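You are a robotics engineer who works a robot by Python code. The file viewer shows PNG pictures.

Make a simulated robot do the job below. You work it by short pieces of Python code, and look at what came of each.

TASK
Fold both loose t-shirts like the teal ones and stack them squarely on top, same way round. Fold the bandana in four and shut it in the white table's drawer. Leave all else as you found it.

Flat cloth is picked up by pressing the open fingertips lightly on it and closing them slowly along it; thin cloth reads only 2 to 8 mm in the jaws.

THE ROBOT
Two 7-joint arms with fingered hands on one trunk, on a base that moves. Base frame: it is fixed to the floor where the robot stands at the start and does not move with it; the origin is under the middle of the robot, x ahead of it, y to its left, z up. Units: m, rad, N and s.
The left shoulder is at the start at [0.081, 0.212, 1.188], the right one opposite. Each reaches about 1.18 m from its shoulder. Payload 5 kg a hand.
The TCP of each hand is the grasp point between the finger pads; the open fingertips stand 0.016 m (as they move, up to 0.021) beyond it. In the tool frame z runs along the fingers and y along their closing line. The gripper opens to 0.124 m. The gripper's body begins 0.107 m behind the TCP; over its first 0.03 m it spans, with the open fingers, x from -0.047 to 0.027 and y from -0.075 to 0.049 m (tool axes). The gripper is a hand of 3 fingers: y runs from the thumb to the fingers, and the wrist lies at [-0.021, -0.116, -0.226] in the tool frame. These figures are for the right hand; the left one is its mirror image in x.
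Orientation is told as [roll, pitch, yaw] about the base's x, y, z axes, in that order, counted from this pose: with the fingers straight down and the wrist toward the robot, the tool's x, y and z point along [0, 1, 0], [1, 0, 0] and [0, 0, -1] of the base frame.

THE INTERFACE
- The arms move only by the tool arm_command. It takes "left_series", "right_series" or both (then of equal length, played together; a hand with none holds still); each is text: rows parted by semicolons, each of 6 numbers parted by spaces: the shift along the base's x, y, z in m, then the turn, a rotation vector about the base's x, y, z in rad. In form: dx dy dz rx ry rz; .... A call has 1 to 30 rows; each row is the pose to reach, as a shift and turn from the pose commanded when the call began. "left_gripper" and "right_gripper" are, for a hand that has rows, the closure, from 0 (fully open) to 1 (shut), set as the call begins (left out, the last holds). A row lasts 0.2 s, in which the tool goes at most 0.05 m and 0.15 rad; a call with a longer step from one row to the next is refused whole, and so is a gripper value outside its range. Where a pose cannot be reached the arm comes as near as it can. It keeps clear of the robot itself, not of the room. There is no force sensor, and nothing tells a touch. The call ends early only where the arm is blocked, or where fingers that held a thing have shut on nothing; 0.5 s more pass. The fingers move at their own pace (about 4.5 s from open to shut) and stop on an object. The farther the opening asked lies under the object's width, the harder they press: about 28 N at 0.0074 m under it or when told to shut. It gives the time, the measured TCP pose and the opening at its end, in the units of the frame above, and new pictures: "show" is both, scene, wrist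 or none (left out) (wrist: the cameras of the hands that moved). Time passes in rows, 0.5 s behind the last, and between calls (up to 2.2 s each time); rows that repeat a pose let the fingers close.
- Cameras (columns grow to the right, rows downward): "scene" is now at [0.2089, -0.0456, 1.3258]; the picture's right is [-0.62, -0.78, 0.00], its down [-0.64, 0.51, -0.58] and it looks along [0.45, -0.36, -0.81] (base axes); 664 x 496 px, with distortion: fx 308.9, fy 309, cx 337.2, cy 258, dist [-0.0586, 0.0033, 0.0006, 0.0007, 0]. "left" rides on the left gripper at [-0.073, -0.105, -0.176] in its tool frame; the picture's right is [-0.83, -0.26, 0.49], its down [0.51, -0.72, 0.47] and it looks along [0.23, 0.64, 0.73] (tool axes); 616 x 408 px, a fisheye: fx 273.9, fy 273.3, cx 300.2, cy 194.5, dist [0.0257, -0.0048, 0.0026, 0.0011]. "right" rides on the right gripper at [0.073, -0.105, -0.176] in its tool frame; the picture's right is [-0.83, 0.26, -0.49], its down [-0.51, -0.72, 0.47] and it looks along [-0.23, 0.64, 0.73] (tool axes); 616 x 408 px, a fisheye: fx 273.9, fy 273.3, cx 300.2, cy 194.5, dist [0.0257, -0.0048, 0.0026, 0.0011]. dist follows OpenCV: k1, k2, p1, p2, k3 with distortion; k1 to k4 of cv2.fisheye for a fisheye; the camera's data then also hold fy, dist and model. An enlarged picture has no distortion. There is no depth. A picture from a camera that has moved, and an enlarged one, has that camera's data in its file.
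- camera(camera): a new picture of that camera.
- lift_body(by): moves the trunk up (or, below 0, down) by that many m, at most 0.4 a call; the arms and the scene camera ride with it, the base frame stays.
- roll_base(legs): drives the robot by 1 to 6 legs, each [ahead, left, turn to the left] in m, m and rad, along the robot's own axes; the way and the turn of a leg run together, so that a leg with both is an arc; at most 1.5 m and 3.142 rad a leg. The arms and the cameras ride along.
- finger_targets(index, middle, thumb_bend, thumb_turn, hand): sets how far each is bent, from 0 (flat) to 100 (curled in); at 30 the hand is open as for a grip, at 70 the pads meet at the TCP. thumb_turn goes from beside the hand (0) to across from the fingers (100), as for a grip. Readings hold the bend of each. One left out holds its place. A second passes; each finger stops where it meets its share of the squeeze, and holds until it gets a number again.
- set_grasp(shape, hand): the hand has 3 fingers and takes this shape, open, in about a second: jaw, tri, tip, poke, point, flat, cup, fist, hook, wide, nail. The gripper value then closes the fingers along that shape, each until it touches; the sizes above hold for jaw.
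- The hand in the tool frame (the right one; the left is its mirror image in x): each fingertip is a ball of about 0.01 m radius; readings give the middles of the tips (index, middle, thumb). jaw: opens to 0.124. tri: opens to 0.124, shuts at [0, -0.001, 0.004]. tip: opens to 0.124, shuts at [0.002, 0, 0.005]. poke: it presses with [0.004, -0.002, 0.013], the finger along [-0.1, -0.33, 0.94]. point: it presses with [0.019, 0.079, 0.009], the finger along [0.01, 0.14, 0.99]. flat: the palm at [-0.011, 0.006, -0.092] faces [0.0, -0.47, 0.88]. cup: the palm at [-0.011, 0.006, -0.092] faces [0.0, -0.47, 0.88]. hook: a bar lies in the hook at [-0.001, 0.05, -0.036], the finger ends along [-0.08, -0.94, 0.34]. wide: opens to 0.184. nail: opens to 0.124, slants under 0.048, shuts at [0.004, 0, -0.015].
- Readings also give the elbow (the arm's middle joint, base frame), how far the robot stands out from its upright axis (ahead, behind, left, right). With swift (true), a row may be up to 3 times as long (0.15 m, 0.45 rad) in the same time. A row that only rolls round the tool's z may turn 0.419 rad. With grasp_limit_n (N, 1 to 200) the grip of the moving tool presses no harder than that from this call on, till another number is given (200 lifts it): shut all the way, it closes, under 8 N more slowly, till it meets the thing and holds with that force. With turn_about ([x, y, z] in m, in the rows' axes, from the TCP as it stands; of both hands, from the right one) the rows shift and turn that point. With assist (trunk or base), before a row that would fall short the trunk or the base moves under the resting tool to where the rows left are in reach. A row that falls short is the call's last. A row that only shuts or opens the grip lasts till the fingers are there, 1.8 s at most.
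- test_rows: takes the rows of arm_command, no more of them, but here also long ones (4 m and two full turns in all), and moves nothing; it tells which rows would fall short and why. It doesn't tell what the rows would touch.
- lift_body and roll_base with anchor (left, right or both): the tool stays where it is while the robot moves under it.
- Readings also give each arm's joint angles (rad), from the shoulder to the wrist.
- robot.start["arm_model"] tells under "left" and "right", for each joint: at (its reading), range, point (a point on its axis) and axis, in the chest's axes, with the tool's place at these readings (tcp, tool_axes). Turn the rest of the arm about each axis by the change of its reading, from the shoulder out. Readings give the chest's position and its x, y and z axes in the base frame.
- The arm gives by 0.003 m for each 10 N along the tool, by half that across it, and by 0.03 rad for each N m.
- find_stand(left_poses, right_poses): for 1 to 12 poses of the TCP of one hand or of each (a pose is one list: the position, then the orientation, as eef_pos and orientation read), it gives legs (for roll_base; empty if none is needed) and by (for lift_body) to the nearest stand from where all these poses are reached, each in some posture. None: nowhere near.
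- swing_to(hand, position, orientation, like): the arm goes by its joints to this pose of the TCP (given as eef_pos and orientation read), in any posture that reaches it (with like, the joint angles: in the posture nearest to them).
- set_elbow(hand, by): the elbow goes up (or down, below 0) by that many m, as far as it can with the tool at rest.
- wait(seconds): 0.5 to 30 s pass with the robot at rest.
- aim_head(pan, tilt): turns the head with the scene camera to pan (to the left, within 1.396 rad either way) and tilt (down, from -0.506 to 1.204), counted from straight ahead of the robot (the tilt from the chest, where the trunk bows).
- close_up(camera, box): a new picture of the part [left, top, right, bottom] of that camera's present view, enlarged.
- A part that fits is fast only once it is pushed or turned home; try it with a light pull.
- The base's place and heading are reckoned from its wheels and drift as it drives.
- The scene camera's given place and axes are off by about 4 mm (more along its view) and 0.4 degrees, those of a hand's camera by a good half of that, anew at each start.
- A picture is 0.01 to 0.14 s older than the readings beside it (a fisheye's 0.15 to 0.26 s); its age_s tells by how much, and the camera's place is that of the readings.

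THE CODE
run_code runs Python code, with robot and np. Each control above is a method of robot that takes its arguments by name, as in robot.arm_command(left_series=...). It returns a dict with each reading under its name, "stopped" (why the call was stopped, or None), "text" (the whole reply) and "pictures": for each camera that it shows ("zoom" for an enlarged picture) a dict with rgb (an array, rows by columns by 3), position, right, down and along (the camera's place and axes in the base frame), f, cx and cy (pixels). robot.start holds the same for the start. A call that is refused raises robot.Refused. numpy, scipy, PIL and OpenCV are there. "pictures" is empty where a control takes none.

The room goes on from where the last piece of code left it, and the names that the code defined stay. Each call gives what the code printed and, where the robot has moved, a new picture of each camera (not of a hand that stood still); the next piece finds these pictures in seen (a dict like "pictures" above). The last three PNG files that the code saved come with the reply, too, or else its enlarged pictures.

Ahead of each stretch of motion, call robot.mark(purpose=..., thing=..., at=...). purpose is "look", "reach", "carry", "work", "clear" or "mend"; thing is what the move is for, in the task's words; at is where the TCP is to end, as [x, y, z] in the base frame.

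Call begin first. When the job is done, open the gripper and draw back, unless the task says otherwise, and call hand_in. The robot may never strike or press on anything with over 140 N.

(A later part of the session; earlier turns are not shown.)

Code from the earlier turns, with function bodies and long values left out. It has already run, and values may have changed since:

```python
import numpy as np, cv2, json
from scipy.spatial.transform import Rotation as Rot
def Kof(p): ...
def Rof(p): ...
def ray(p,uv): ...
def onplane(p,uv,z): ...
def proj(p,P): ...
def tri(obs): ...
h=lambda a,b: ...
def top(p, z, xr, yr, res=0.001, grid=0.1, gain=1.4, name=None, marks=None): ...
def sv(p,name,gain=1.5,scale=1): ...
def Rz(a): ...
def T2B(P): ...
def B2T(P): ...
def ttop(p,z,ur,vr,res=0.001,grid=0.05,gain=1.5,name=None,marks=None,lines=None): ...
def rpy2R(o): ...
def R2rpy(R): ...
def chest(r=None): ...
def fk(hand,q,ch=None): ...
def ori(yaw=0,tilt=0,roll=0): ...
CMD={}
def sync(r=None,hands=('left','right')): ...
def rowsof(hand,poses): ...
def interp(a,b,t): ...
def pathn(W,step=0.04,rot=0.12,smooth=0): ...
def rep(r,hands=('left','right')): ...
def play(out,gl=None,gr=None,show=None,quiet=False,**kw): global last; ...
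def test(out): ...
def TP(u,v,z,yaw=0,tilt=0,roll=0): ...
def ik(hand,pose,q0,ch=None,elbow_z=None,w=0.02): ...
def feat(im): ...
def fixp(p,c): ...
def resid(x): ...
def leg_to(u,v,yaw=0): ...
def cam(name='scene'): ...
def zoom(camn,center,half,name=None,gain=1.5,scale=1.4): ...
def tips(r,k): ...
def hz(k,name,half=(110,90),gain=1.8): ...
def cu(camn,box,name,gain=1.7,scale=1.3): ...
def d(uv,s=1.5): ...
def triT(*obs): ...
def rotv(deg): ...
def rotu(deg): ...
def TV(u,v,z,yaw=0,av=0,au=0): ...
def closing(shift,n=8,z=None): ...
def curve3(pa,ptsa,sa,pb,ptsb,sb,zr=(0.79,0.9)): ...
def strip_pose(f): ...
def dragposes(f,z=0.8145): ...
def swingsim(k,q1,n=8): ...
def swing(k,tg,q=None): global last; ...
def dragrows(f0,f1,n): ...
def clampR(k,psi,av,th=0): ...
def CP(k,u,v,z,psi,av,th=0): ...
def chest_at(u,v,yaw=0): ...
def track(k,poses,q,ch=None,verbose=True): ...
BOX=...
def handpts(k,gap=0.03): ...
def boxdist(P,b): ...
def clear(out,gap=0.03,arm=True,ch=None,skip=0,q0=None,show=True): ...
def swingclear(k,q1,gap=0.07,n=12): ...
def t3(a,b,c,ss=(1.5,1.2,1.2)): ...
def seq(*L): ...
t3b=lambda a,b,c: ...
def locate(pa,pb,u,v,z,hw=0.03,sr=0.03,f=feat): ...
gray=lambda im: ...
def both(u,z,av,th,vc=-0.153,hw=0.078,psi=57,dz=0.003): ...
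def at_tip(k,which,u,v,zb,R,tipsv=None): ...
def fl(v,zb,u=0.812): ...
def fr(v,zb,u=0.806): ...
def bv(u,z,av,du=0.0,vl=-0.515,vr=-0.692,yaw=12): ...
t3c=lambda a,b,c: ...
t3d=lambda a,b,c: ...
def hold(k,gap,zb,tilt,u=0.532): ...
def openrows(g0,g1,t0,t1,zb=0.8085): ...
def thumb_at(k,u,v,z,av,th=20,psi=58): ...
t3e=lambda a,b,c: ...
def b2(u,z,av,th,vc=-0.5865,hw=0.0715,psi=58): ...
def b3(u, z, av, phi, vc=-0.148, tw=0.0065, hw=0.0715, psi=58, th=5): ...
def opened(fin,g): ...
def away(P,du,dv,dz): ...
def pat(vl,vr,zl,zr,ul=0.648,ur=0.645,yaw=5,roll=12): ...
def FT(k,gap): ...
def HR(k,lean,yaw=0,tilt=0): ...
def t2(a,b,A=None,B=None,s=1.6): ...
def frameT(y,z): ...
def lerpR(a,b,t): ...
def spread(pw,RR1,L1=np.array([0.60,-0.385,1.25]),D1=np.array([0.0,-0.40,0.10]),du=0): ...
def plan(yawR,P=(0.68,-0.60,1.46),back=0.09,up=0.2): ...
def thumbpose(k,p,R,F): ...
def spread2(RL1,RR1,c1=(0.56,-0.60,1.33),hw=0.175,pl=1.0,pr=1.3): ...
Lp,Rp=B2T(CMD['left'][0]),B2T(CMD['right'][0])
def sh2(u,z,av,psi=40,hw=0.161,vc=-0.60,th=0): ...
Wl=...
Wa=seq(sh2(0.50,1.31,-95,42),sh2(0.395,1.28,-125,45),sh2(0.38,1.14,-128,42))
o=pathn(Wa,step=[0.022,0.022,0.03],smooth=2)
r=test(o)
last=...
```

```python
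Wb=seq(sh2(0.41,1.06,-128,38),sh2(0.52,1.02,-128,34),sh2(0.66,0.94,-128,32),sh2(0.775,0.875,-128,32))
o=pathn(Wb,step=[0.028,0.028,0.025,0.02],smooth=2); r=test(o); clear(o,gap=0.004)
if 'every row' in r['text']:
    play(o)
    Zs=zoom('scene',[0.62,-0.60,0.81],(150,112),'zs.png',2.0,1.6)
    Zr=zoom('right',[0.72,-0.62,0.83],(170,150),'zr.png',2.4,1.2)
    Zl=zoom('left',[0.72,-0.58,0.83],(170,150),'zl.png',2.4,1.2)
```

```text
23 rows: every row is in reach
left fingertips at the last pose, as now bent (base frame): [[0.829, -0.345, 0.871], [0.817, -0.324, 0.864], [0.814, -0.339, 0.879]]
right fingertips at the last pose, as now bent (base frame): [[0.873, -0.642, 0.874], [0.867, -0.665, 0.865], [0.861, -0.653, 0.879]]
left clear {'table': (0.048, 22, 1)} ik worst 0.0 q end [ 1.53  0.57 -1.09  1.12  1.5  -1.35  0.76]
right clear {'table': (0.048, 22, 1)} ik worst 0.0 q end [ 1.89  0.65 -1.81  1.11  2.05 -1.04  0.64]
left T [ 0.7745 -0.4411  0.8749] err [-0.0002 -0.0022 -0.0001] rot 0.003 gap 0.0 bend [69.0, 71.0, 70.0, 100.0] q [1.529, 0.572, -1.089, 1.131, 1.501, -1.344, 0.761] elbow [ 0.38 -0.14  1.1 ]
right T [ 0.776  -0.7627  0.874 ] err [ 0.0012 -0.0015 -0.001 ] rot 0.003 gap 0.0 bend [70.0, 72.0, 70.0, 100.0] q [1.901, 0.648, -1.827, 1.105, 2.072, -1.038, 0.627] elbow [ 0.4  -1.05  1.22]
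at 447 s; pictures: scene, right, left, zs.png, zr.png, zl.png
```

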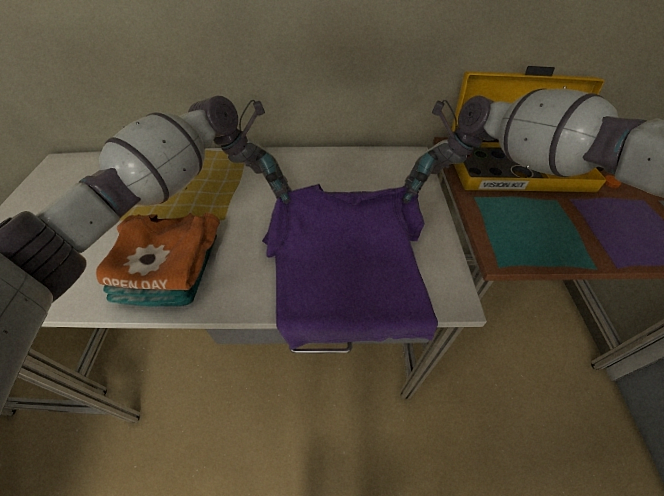

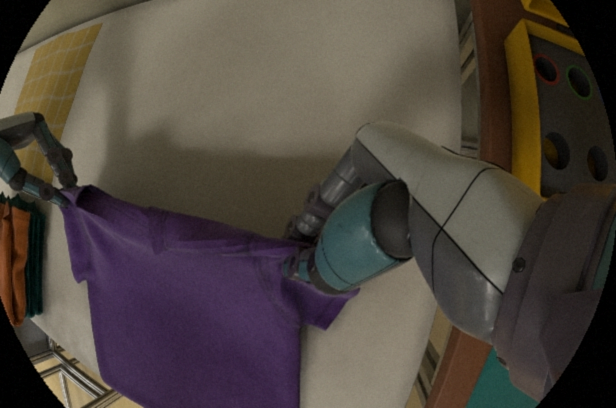

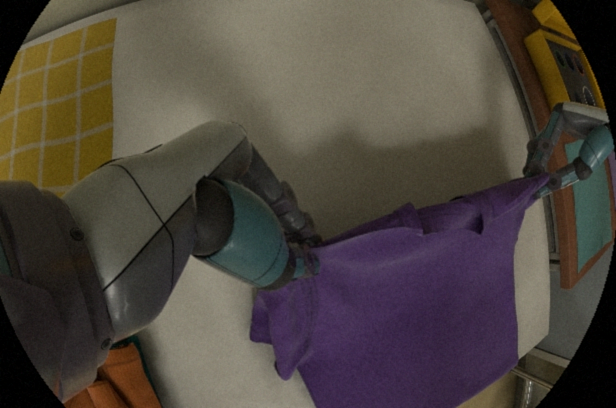

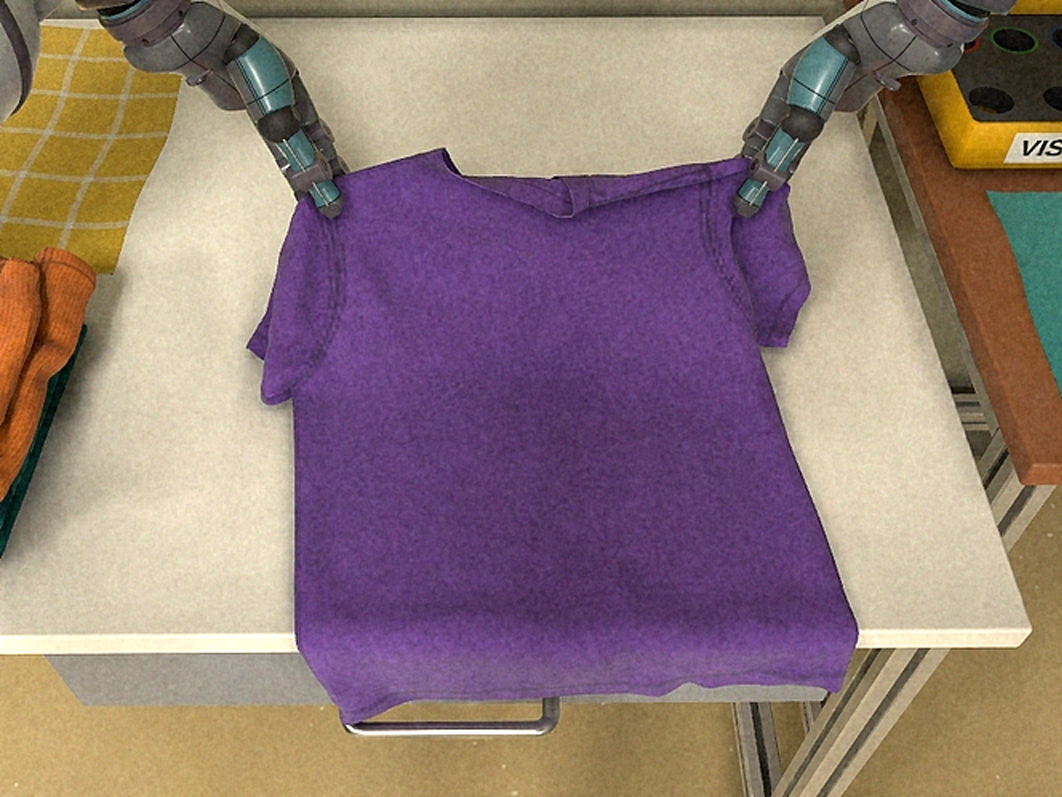

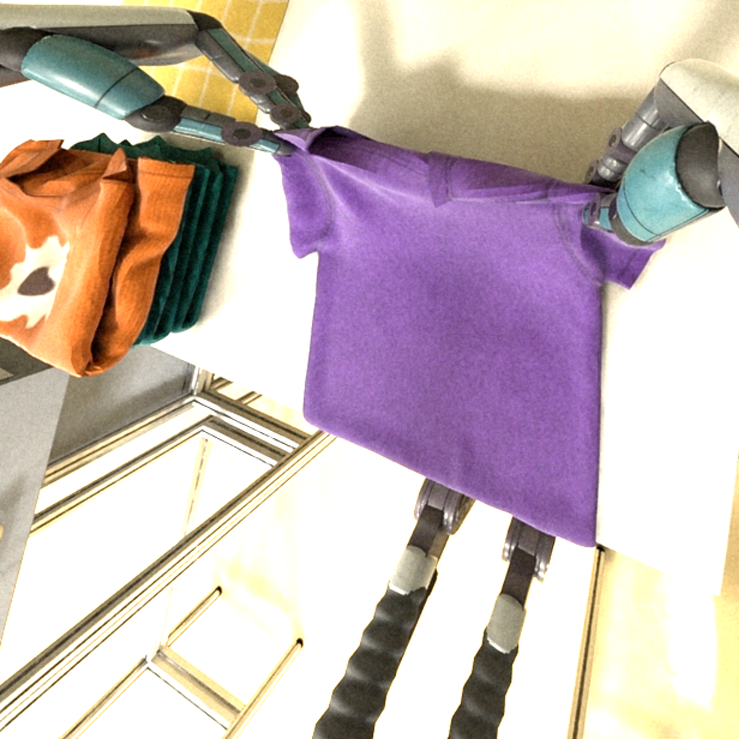

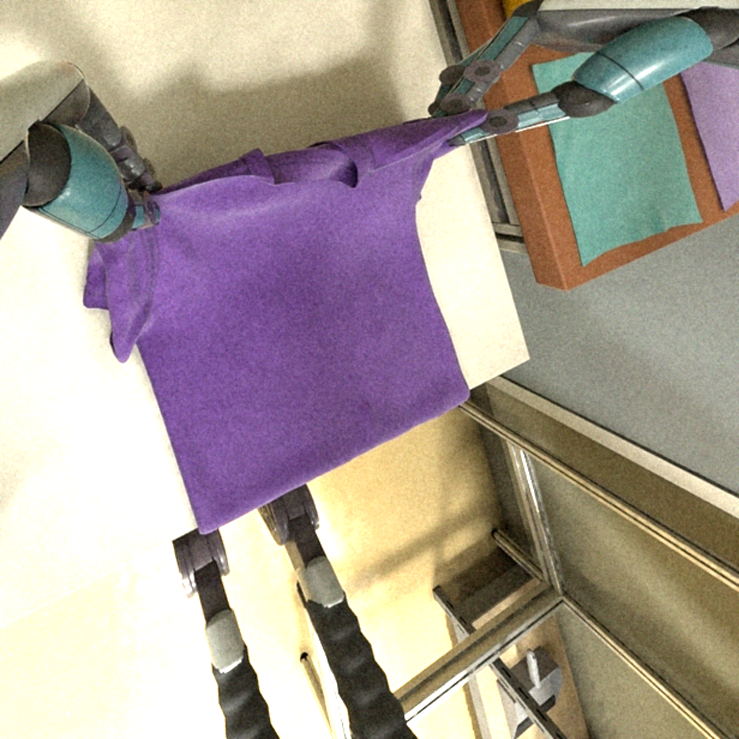

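```python
def onU(p,uv,u):
    O=B2T(p['position']); dv=np.array(ray(p,[uv])).reshape(-1)[-3:]; D=B2T(np.array(p['position'])+dv)-O; return O+D*(u-O[0])/D[0]
for uv in ((345,724),(420,702),(560,694),(660,694),(760,685),(838,691)): print(uv,[onU(Zs,d(uv,1.6),u).round(3).tolist() for u in (0.42,0.432)])
for uv in ((297,632),(857,630),(293,400),(760,347)): print(uv,B2T(onplane(Zs,[d(uv,1.6)],0.802)).round(3))
ttop(Zs,0.802,(0.36,0.96),(-0.95,-0.28),res=0.0007,name='top.png',gain=2.0)
```

```text
(345, 724) [[0.42, -0.471, 0.701], [0.432, -0.466, 0.671]]
(420, 702) [[0.42, -0.525, 0.74], [0.432, -0.522, 0.711]]
(560, 694) [[0.42, -0.617, 0.755], [0.432, -0.618, 0.726]]
(660, 694) [[0.42, -0.682, 0.756], [0.432, -0.686, 0.727]]
(760, 685) [[0.42, -0.744, 0.771], [0.432, -0.75, 0.743]]
(838, 691) [[0.42, -0.795, 0.762], [0.432, -0.804, 0.734]]
(297, 632) [[ 0.439 -0.451  0.802]]
(857, 630) [[ 0.443 -0.802  0.802]]
(293, 400) [[ 0.625 -0.424  0.802]]
(760, 347) [[ 0.679 -0.774  0.802]]
at 447 s; pictures: top.png
```

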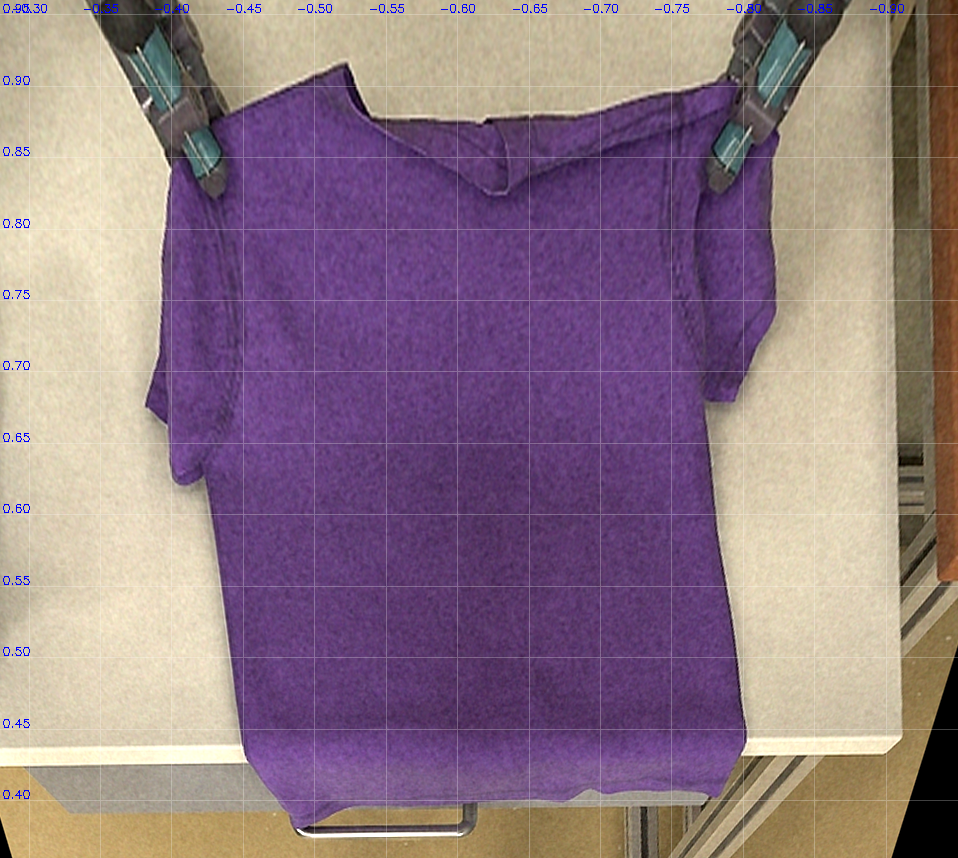

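```python
def yawp(P,deg): return (P[0],Rz(np.radians(deg))@P[1])
fin={'left':yawp(CP('left',0.841,-0.470,0.846,32,-134,0),-7),'right':yawp(CP('right',0.800,-0.786,0.846,32,-134,0),-7)}
o=pathn(seq(fin),step=0.011); r=test(o); clear(o,gap=0.004)
if 'every row' in r['text']:
    play(o)
    Zs=zoom('scene',[0.62,-0.60,0.81],(150,112),None)
    ttop(Zs,0.802,(0.36,0.96),(-0.95,-0.28),res=0.0007,name='top.png',gain=2.0)
    Zr=zoom('right',[0.78,-0.66,0.83],(150,130),'zr.png',2.4,1.2)
    Zl=zoom('left',[0.78,-0.50,0.83],(150,130),'zl.png',2.4,1.2)
```

```text
8 rows: every row is in reach
left fingertips at the last pose, as now bent (base frame): [[0.898, -0.367, 0.842], [0.887, -0.345, 0.836], [0.884, -0.358, 0.851]]
right fingertips at the last pose, as now bent (base frame): [[0.903, -0.663, 0.845], [0.893, -0.686, 0.837], [0.89, -0.673, 0.851]]
left clear {'table': (0.019, 7, 1), 'drawer': (0.041, 7, 1)} ik worst 0.0006 q end [ 1.72  0.12 -1.11  0.19  1.54 -1.46  0.24]
right clear {'table': (0.019, 7, 1), 'drawer': (0.041, 7, 1)} ik worst 0.0 q end [ 1.85  0.58 -1.82  0.9   2.14 -1.12  0.63]
left T [ 0.8403 -0.4705  0.8468] err [-0.0006 -0.0006  0.0008] rot 0.002 gap 0.0 bend [69.0, 71.0, 70.0, 100.0] q [1.721, 0.113, -1.103, 0.19, 1.531, -1.463, 0.236] elbow [ 0.47 -0.35  1.16]
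right T [ 0.8009 -0.7864  0.8457] err [ 0.001  -0.0002 -0.0003] rot 0.007 gap 0.0 bend [70.0, 72.0, 70.0, 100.0] q [1.848, 0.578, -1.827, 0.899, 2.145, -1.107, 0.628] elbow [ 0.42 -1.03  1.2 ]
at 451 s; pictures: scene, right, left, top.png, zr.png, zl.png
```

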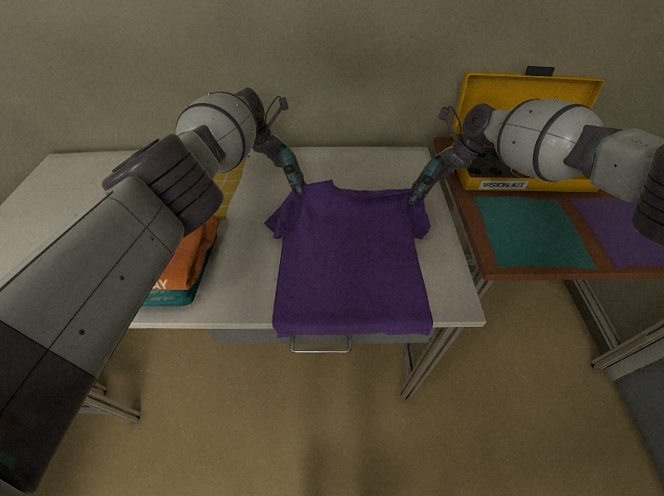

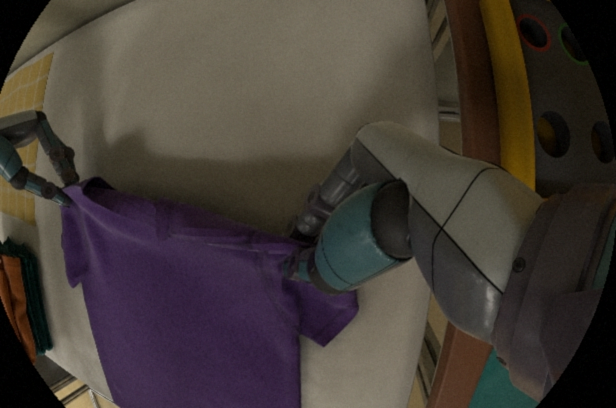

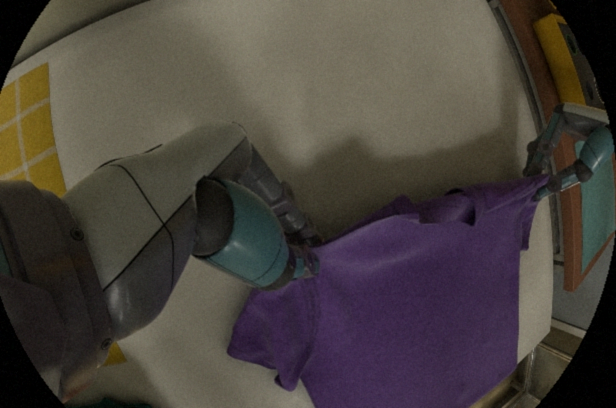

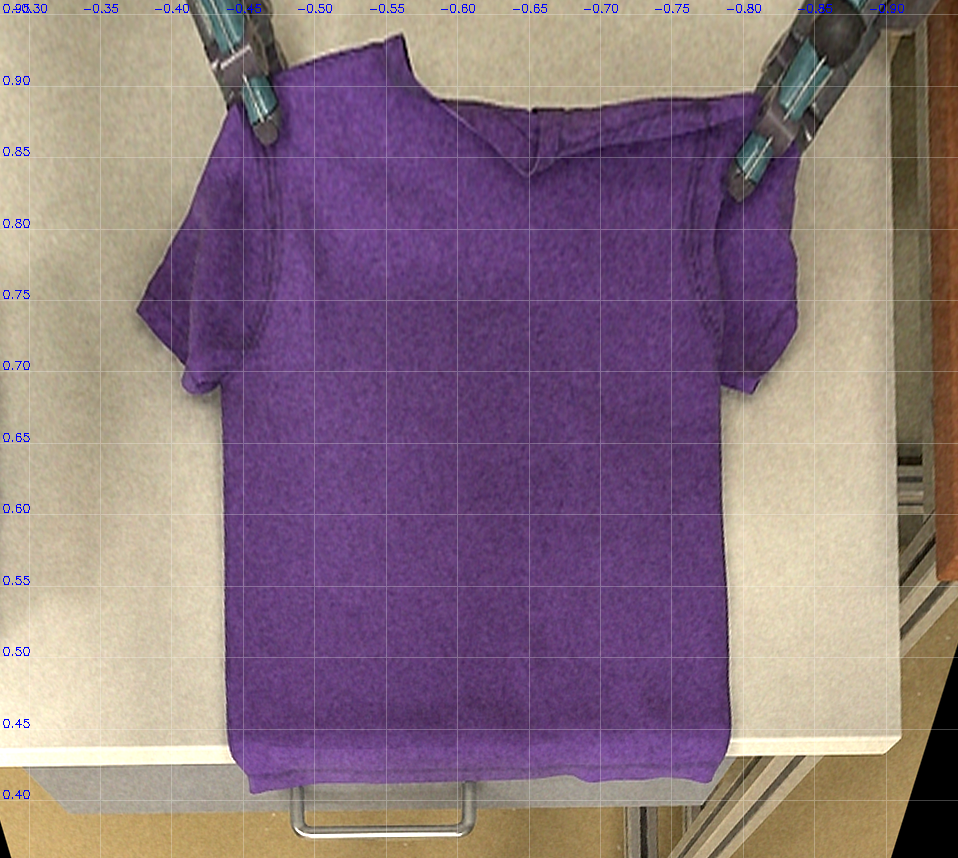

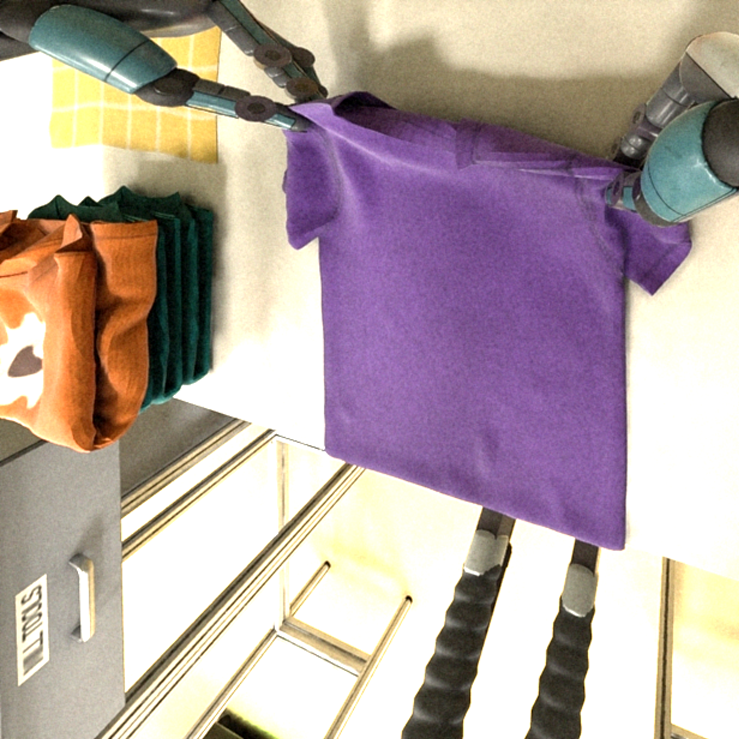

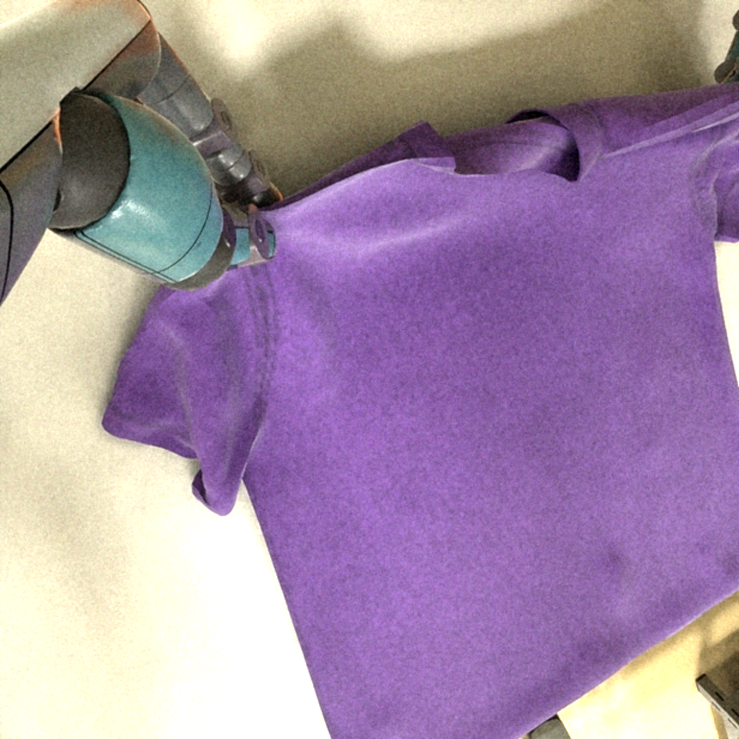

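```python
op=opened(fin,0.03)
o2={k:[interp(fin[k],op[k],min(1,(i+1)/5)) for i in range(6)] for k in fin}
def mv(P,du,dv,dz,R=None): return (P[0]+T2B([du,dv,dz])-T2B([0,0,0]),P[1] if R is None else R)
sv_=dict(CMD); CMD.update(op)
o3=pathn({'left':[mv(op['left'],0.015,0.03,0.0),mv(op['left'],0.015,0.06,0.02),mv(op['left'],0.0,0.075,0.07,rotv(15)@op['left'][1])],
          'right':[mv(op['right'],0.03,-0.015,0.0),mv(op['right'],0.055,-0.03,0.02),mv(op['right'],0.04,-0.03,0.07,rotv(15)@op['right'][1])]},step=[0.012,0.015,0.025],smooth=1)
CMD.update(sv_)
allo={k:o2[k]+o3[k] for k in o2}; r=test(allo); clear(allo,gap=0.03)
if 'every row' in r['text']:
    robot.mark(purpose='clear',thing='purple t-shirt, laid out',at=[float(x) for x in o3['left'][-1][0]])
    play(allo,gl=0.75,gr=0.75)
    Zs=zoom('scene',[0.62,-0.60,0.81],(150,112),None)
    ttop(Zs,0.802,(0.36,0.96),(-0.95,-0.28),res=0.0007,name='top.png',gain=2.0)
    Zr=zoom('right',[0.78,-0.72,0.81],(120,110),'zr.png',2.4,1.2)
    Zl=zoom('left',[0.78,-0.45,0.81],(120,110),'zl.png',2.4,1.2)
```

```text
15 rows: every row is in reach
left fingertips at the last pose, as now bent (base frame): [[0.877, -0.292, 0.923], [0.868, -0.27, 0.915], [0.861, -0.284, 0.929]]
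right fingertips at the last pose, as now bent (base frame): [[0.936, -0.687, 0.926], [0.929, -0.709, 0.915], [0.922, -0.697, 0.928]]
left clear {'table': (0.012, 0, 1), 'drawer': (0.034, 0, 1)} ik worst 0.0028 q end [ 1.62  0.54 -1.05  0.97  1.49 -1.36  0.49]
right clear {'table': (0.012, 0, 1), 'drawer': (0.034, 0, 1), 'brown': (0.047, 10, 6), 'case': (0.036, 11, 11)} ik worst 0.0 q end [ 1.95  0.71 -1.81  1.09  2.05 -0.94  0.63]
left T [ 0.839  -0.3929  0.9261] err [ 0.0084  0.0021 -0.0003] rot 0.124 gap 0.0328 bend [60.0, 60.0, 59.0, 100.0] q [1.676, 0.129, -2.389, 0.017, 2.883, -1.407, -0.059] elbow [ 0.44 -0.33  1.2 ]
right T [ 0.8289 -0.8167  0.9256] err [-0.0001 -0.002  -0.0008] rot 0.004 gap 0.0312 bend [60.0, 60.0, 59.0, 100.0] q [1.724, 0.625, -1.751, 0.913, 2.068, -0.939, 0.524] elbow [ 0.38 -1.05  1.26]
at 458 s; pictures: scene, right, left, top.png, zr.png, zl.png
```

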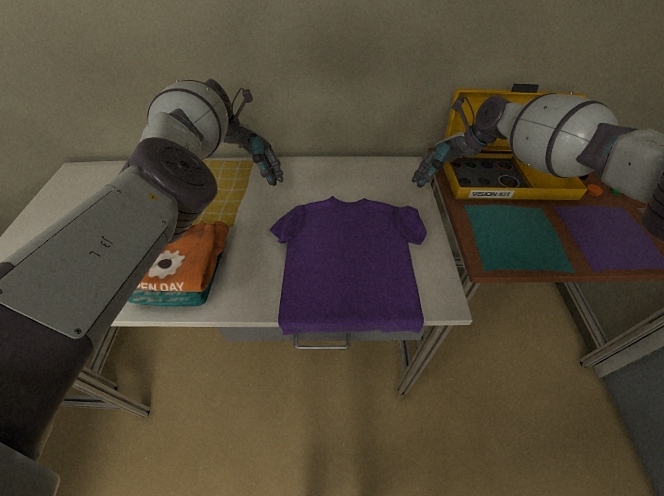

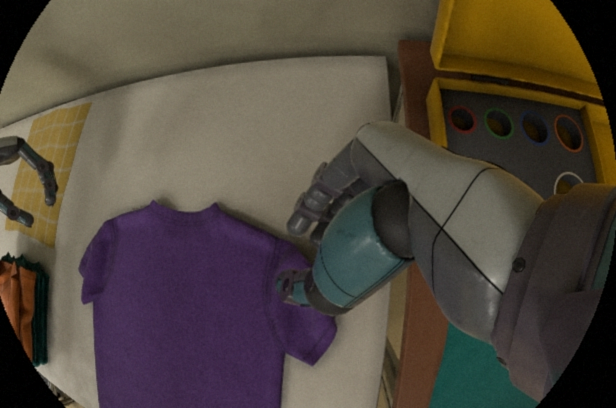

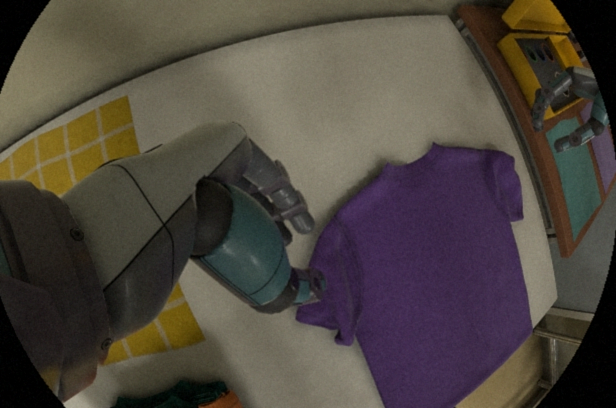

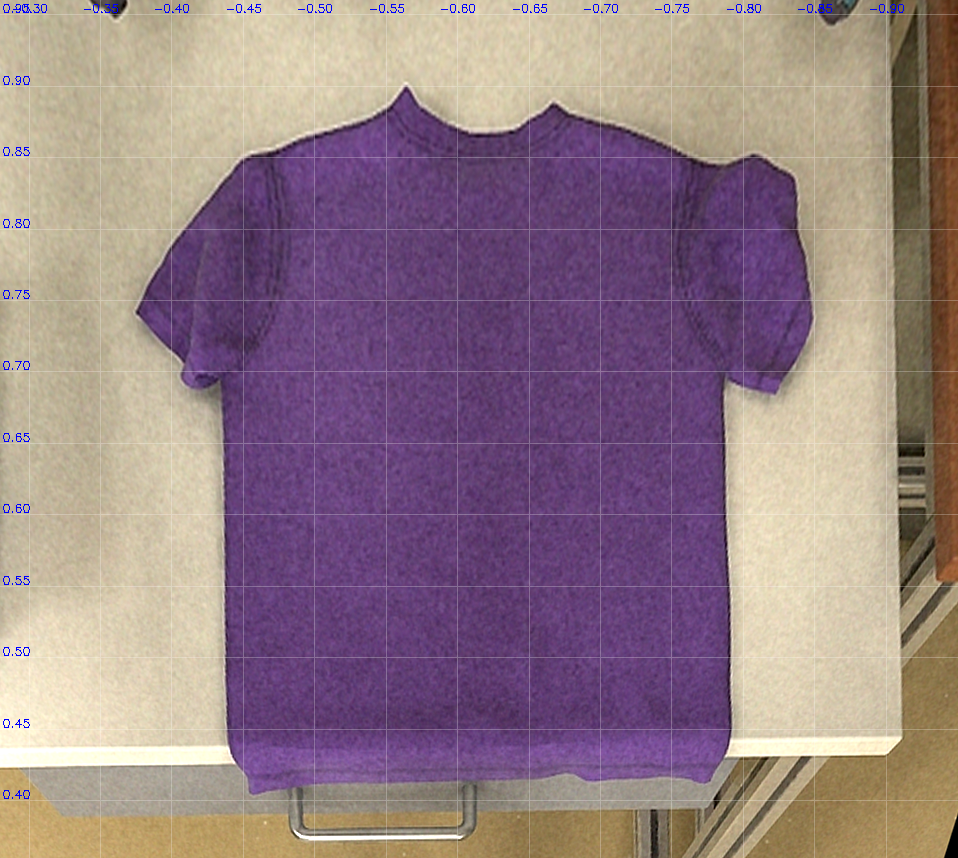

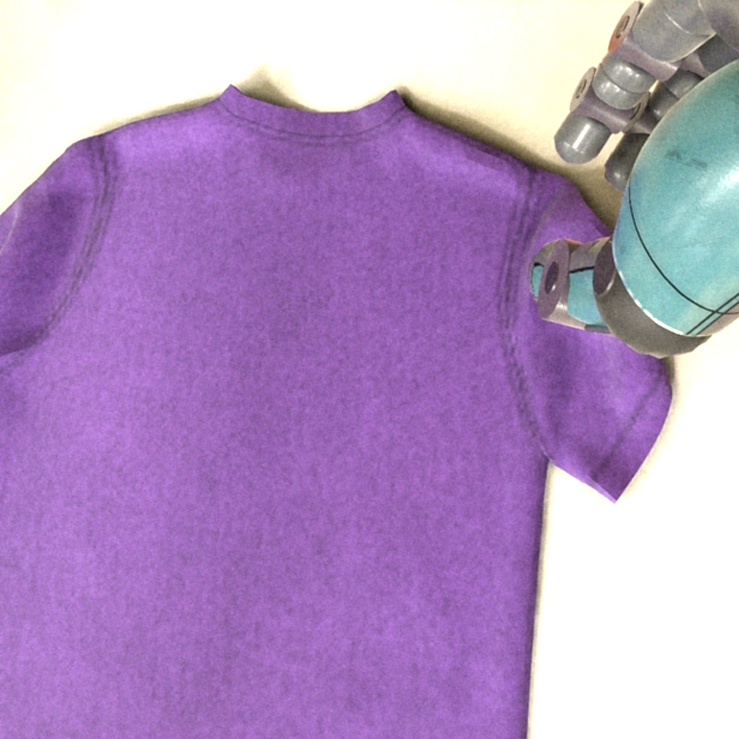

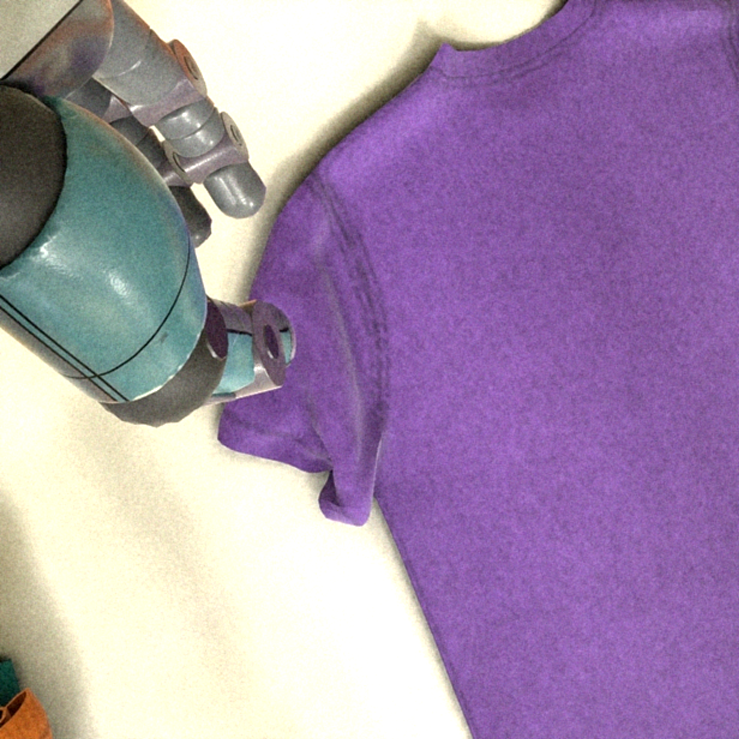

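```python
sync(); print({k:v for k,v in last.items() if 'chest' in k or 'trunk' in k or 'elbow' in k})
VC=-0.613
def hemR(k,phi,psi=20,av=15,th=10):
    s=1 if k=='left' else -1
    return rotu(s*phi)@clampR(k,psi,av,th)
for k in ('left',):
  for psi in (10,25):
    q=np.array([1.28,0.97,-2.0,1.82,0.85,1.24,-0.5])
    for phi in (0,30,60,90,120,150,175):
        a=np.radians(phi); P=(T2B([0.415,VC+0.092+0.06*np.cos(a),0.80+0.06*np.sin(a)+0.025*phi/180]),hemR(k,phi,psi*(1-phi/180*0.8),15*(1-phi/180),10*(1-2*phi/180)))
        q,e,er,el=ik(k,P,q,None,w=0.03); print(psi,phi,q.round(2),round(e,4),round(er,3),B2T(fk(k,q)[2][3]).round(2))
```

```text
{'left_elbow': [0.479, -0.278, 1.205], 'right_elbow': [0.5271, -0.9911, 1.258], 'trunk travel left (down, up)': [-0.512, 0.051], 'chest position': [0.0385, -0.5967, 1.3328], 'chest axes': [[0.9426, 0.1436, -0.3013], [-0.1506, 0.9886, 0.0], [0.2979, 0.0454, 0.9535]]}
10 0 [ 0.77  0.7  -1.76  1.58  1.25  1.8  -0.88] 0.0 0.0 [ 0.14 -0.09  0.98]
10 30 [ 0.87  0.87 -1.81  1.81  1.19  1.46 -1.32] 0.0 0.0 [ 0.15 -0.03  1.04]
10 60 [ 0.96  0.99 -1.83  2.04  1.31  1.05 -1.81] 0.0 0.0 [0.15 0.01 1.09]
10 90 [ 1.12  1.   -1.92  2.23  1.83  0.8  -2.58] 0.0 0.0 [0.18 0.01 1.12]
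10 120 [ 1.73  0.58 -2.54  2.33  2.48  1.22 -2.97] 0.004 0.026 [ 0.38 -0.13  1.24]
10 150 [ 1.79  0.31 -2.54  2.26  2.83  1.33 -2.97] 0.0314 0.39 [ 0.43 -0.24  1.26]
10 175 [ 1.74  0.29 -2.54  2.15  2.83  1.27 -2.97] 0.0512 0.789 [ 0.43 -0.25  1.23]
25 0 [ 0.86  0.78 -1.85  1.57  1.15  1.69 -0.71] 0.0 0.0 [ 0.16 -0.06  1.01]
25 30 [ 0.97  0.96 -1.88  1.85  1.15  1.29 -1.14] 0.0 0.0 [0.15 0.   1.08]
25 60 [ 1.06  1.06 -1.88  2.11  1.39  0.88 -1.71] 0.0 0.0 [0.15 0.03 1.13]
25 90 [ 1.31  1.   -2.06  2.29  2.06  0.79 -2.6 ] 0.0 0.0 [0.21 0.01 1.16]
25 120 [ 1.76  0.56 -2.51  2.37  2.65  1.23 -2.97] 0.0 0.0 [ 0.39 -0.14  1.25]
25 150 [ 1.77  0.33 -2.54  2.26  2.83  1.35 -2.97] 0.0244 0.38 [ 0.43 -0.23  1.25]
25 175 [ 1.72  0.3  -2.54  2.16  2.83  1.31 -2.97] 0.0477 0.783 [ 0.43 -0.25  1.22]
at 458 s; pictures: none, as the robot has not moved
```

```python
def simflip(k,side,start,psi0,psi1,dv=0,du=0,q=None,av0=15,show=True):
    s=1 if side=='L' else -1; sk=1 if k=='left' else -1
    for phi in (0,30,60,90,120,150,175):
        a=np.radians(phi); t=phi/175
        R=Rz(np.radians(-s*(psi0+(psi1-psi0)*t)))@rotv(av0*(1-t)-8*t)@rotu(s*phi+start)@ori(0,90)
        P=(T2B([0.415-du,VC+s*(0.092+0.06*np.cos(a))-dv,0.80+0.06*np.sin(a)+0.025*t]),R)
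        if phi==0:
            best=None
            for q0 in q:
                r=ik(k,P,np.array(q0),None,w=0.01)
                if best is None or r[1]+r[2]<best[1]+best[2]-1e-3: best=r
            q_=best[0]
        q_,e,er,el=ik(k,P,q_,None,w=0.03); pts=fk(k,q_)[2]
        print(k,side,phi,q_.round(2),round(e,4),round(er,3),'elbow',(B2T(pts[3])+[du,dv,0]).round(2),'wrist',(B2T(pts[5])+[du,dv,0]).round(2))
simflip('left','L',180,20,0,du=-0.05,q=[[0.6,0.5,-0.5,2.2,0.3,0.8,2.3],[0.6,0.3,-0.5,2.2,-0.8,-0.5,2.6],[1.0,0.8,-1.2,2.2,-1,0.3,2.9]])
simflip('right','L',0,0,-15,dv=0.2,du=-0.05,q=[[0.77,0.7,-1.76,1.58,1.25,1.8,-0.88],[0.3,0.1,-0.8,1.6,0.3,1.3,-0.3]])
```

```text
left L 0 [-0.17  0.16 -0.17  2.06  0.37 -0.4   2.81] 0.0 0.0 elbow [-0.26 -0.3   0.89] wrist [ 0.17 -0.4   0.85]
left L 30 [-0.23 -0.24 -0.08  2.11 -0.21 -0.38  2.54] 0.0 0.0 elbow [-0.28 -0.49  0.91] wrist [ 0.16 -0.47  0.88]
left L 60 [-0.24 -0.37 -0.14  2.07 -1.26 -0.32  2.97] 0.0053 0.039 elbow [-0.27 -0.55  0.93] wrist [ 0.17 -0.54  0.88]
left L 90 [ 0.01  0.11 -0.62  1.98 -1.57 -1.09  2.97] 0.0145 0.098 elbow [-0.19 -0.34  0.86] wrist [ 0.18 -0.6   0.87]
left L 120 [ 0.09  0.15 -0.71  1.78 -1.94 -1.22  2.87] 0.0 0.0 elbow [-0.15 -0.32  0.86] wrist [ 0.18 -0.62  0.8 ]
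left L 150 [ 0.11  0.19 -0.73  1.7  -2.15 -1.18  2.55] 0.0 0.0 elbow [-0.14 -0.31  0.86] wrist [ 0.18 -0.6   0.76]
left L 175 [ 0.11  0.24 -0.73  1.7  -2.27 -1.04  2.27] 0.0 0.0 elbow [-0.14 -0.28  0.86] wrist [ 0.18 -0.57  0.75]
right L 0 [ 0.77  0.49 -1.67  1.34  1.24  1.95 -0.93] 0.0 0.0 elbow [ 0.12 -0.79  0.93] wrist [ 0.23 -0.48  0.63]
right L 30 [ 0.71  0.5  -1.55  1.5   1.42  1.98 -0.52] 0.0 0.0 elbow [ 0.1  -0.79  0.93] wrist [ 0.21 -0.44  0.68]
right L 60 [ 0.65  0.55 -1.45  1.73  1.67  1.93 -0.15] 0.0 0.0 elbow [ 0.08 -0.81  0.93] wrist [ 0.19 -0.42  0.76]
right L 90 [ 0.58  0.63 -1.33  1.97  1.97  1.81  0.18] 0.0 0.0 elbow [ 0.05 -0.85  0.94] wrist [ 0.18 -0.44  0.84]
right L 120 [ 0.5   0.74 -1.18  2.17  2.34  1.62  0.48] 0.0 0.0 elbow [ 0.02 -0.89  0.96] wrist [ 0.17 -0.48  0.91]
right L 150 [ 0.44  0.88 -1.03  2.28  2.74  1.35  0.78] 0.0 0.0 elbow [-0.01 -0.94  1.  ] wrist [ 0.19 -0.55  0.96]
right L 175 [ 1.74  0.87 -2.54  2.27  2.83  1.14  1.99] 0.0074 0.058 elbow [ 0.25 -0.95  1.25] wrist [ 0.2  -0.62  0.96]
at 458 s; pictures: none, as the robot has not moved
```

```python
Zs=zoom('scene',[0.77,-0.43,0.81],(36,32),'zs.png',2.8,1.4)
Zl=zoom('left',[0.76,-0.43,0.81],(70,65),'zl.png',2.6,1.4)
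Zr=zoom('right',[0.77,-0.43,0.81],(40,40),'zr.png',2.6,1.4)
```

```text
at 458 s; pictures: zs.png, zl.png, zr.png
```

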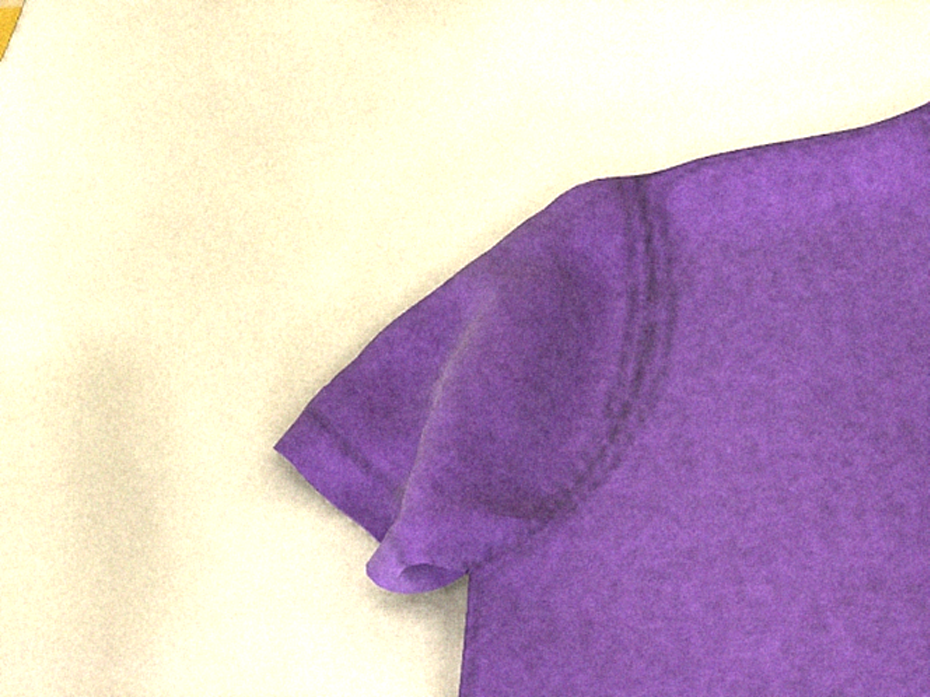

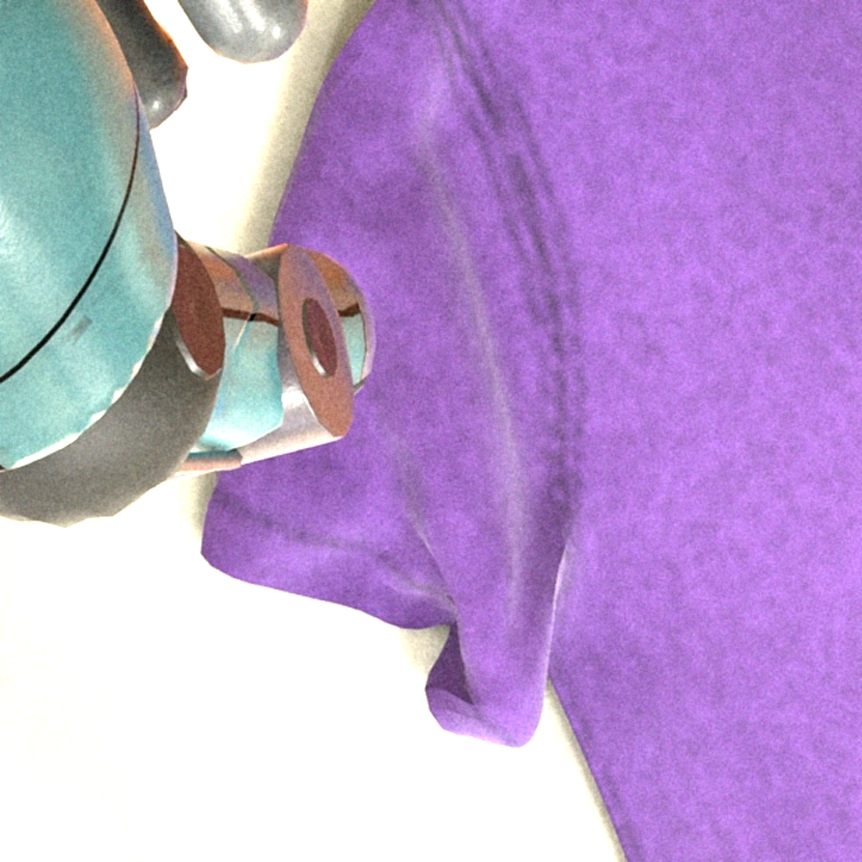

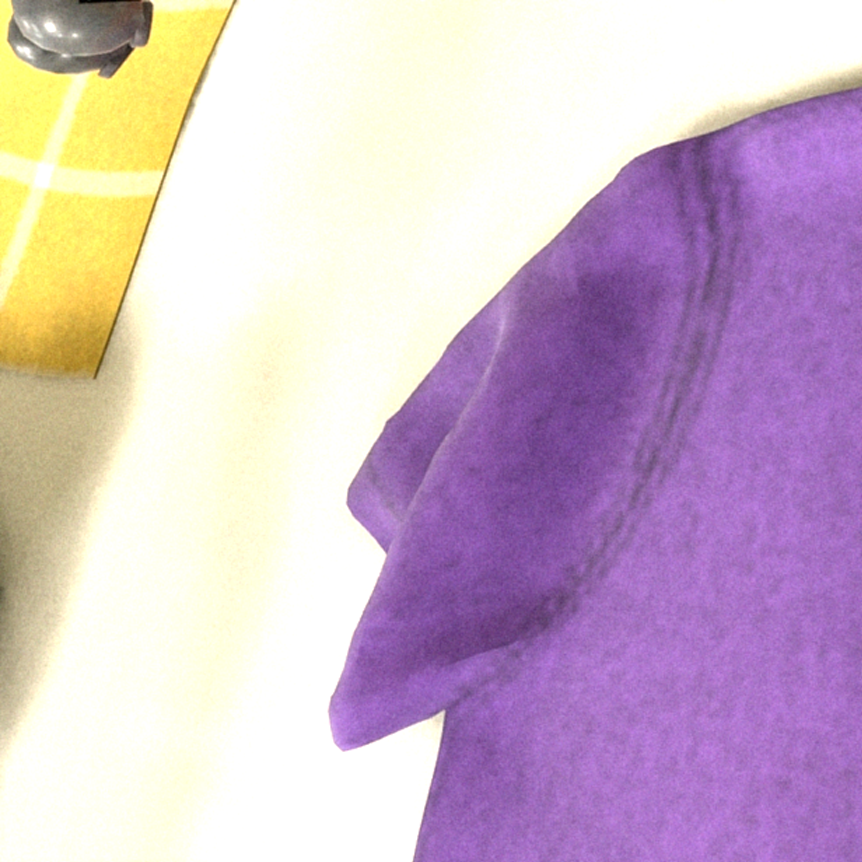

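```python
S=(1.4,1.4,1.4)
print('ridge end',t3((400,592),(343,748),(528,742),S)); print('cuff top',t3((274,448),(347,500),(203,553),S)); print('armpit',t3((469,573),(444,712),(550,677),S))
print('ridge top',t3((490,290),(507,310),(400,200),S)); print('shoulder',t3((632,177),(695,138),(415,0),S))
```

```text
ridge end (array([ 0.6791, -0.4215,  0.816 ]), array([0.003 , 0.0024, 0.0031]))
cuff top (array([ 0.7384, -0.3753,  0.8025]), array([0.0013, 0.0045, 0.0038]))
armpit (array([ 0.6879, -0.4362,  0.8093]), array([0.0004, 0.0014, 0.0016]))
ridge top (array([ 0.7931, -0.4365,  0.8187]), array([0.0064, 0.0034, 0.008 ]))
shoulder (array([ 0.8402, -0.4674,  0.8115]), array([0.0013, 0.002 , 0.0029]))
at 458 s; pictures: none, as the robot has not moved
```

```python
Rs=ori(76,2); Fs=FT('right',0.043)
gS=at_tip('right','t',0.765,-0.459,0.7995,Rs,Fs); print(B2T(gS[0]),B2T(gS[0]+Fs@Rs.T).round(3))
WL=[CP('left',0.72,-0.385,0.99,40,-100,0),CP('left',0.52,-0.38,0.99,50,-55,12),CP('left',0.40,-0.375,0.90,56,-12,22),thumb_at('left',0.408,-0.368,0.775,15,24),thumb_at('left',0.428,-0.398,0.745,36)]
WR=[TP(0.78,-0.76,0.96,20,-10,12),TP(0.75,-0.66,0.96,45,0,5),TP(0.76,-0.55,0.93,65,2),TP(0.768,-0.46,0.89,76,2),mv(gS,0,0,0.045)]
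o=pathn({'left':WL,'right':WR},step=0.035,smooth=1); r=test(o); clear(o,gap=0.056)
```

```text
[ 0.7728 -0.4276  0.8146] [[ 0.773 -0.395  0.811]
 [ 0.796 -0.401  0.811]
 [ 0.765 -0.459  0.81 ]]
27 rows: left hand would fall short: row 1, 2, 3, 4, 5, 6, 7, 8, 9, 10, 11, 12, 13, 14, 15, 16, 17, 18, 19, 20, 21, 22, 23, 24, 25, 26, 27 (row 1: joint 4, 5 at its end (1 is at the shoulder); short by 0.019 m and 0.07 rad; another posture of the arm reaches the last pose; with assist the robot looks for a place from which the rows are in reach)
left fingertips at the last pose, as now bent (base frame): [[0.448, -0.373, 0.795], [0.462, -0.358, 0.807], [0.47, -0.348, 0.755]]
right fingertips at the last pose, as now bent (base frame): [[0.815, -0.296, 0.856], [0.839, -0.298, 0.856], [0.818, -0.347, 0.856]]
left clear {'teal': (-0.092, 14, 19), 'table': (-0.06, 16, 18), 'drawer': (0.018, 26, 2)} ik worst 0.3075 q end [ 0.14  0.4  -0.1   1.37  2.6  -1.54 -2.69]
right clear {'table': (0.044, 26, 2)} ik worst 0.0 q end [ 1.6   0.15 -1.63  0.91  1.89 -0.77 -0.79]
at 458 s; pictures: scene
```

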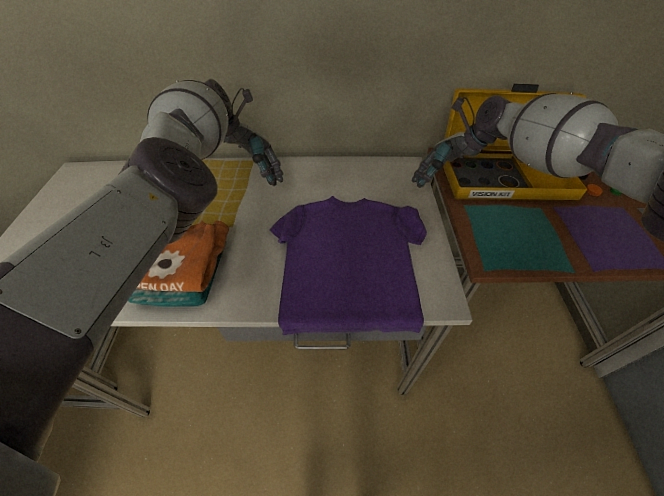

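```python
q0=np.array(last['left_joint angles'])
for tg in (CP('left',0.45,-0.38,0.96,54,-30,18),CP('left',0.42,-0.38,0.93,56,-15,22),CP('left',0.55,-0.38,1.0,50,-60,12)):
    q1,e,er,el=ik('left',tg,np.array([1.6,1.2,-1.95,2.2,1.3,0.6,0]),None,w=0.03); print(q1.round(2),round(e,4),B2T(el).round(2)); swingclear('left',q1,gap=0.035)
    print(np.array([B2T(fk('left',q0+(q1-q0)*t)[0]) for t in np.linspace(0,1,7)]).round(2).tolist())
```

```text
[ 1.56  1.37 -2.09  2.1   1.12  0.65  0.33] 0.0 [0.09 0.09 1.27]
left swing clear {'table': (-0.03, 7, 9), 'drawer': (-0.011, 9, 0), 'teal': (-0.086, 8, 12)}
[[0.84, -0.39, 0.93], [0.8, -0.27, 0.79], [0.74, -0.18, 0.69], [0.68, -0.16, 0.65], [0.62, -0.21, 0.68], [0.55, -0.29, 0.78], [0.45, -0.38, 0.96]]
[ 1.48  1.33 -2.12  2.04  1.    0.85  0.16] 0.0 [0.1  0.09 1.25]
left swing clear {'table': (-0.051, 6, 12), 'drawer': (-0.017, 9, 0), 'teal': (-0.098, 7, 13)}
[[0.84, -0.39, 0.93], [0.8, -0.26, 0.77], [0.74, -0.17, 0.67], [0.68, -0.15, 0.62], [0.62, -0.2, 0.64], [0.54, -0.29, 0.75], [0.42, -0.38, 0.93]]
[ 1.84  1.3  -2.09  2.05  1.35  0.19  0.71] 0.0001 [0.13 0.08 1.3 ]
left swing clear {'table': (-0.023, 5, 6), 'drawer': (0.022, 2, 0), 'teal': (-0.065, 7, 8)}
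[[0.84, -0.39, 0.93], [0.81, -0.29, 0.83], [0.77, -0.22, 0.77], [0.73, -0.2, 0.75], [0.69, -0.23, 0.78], [0.64, -0.3, 0.86], [0.55, -0.38, 1.0]]
at 458 s; pictures: none, as the robot has not moved
```

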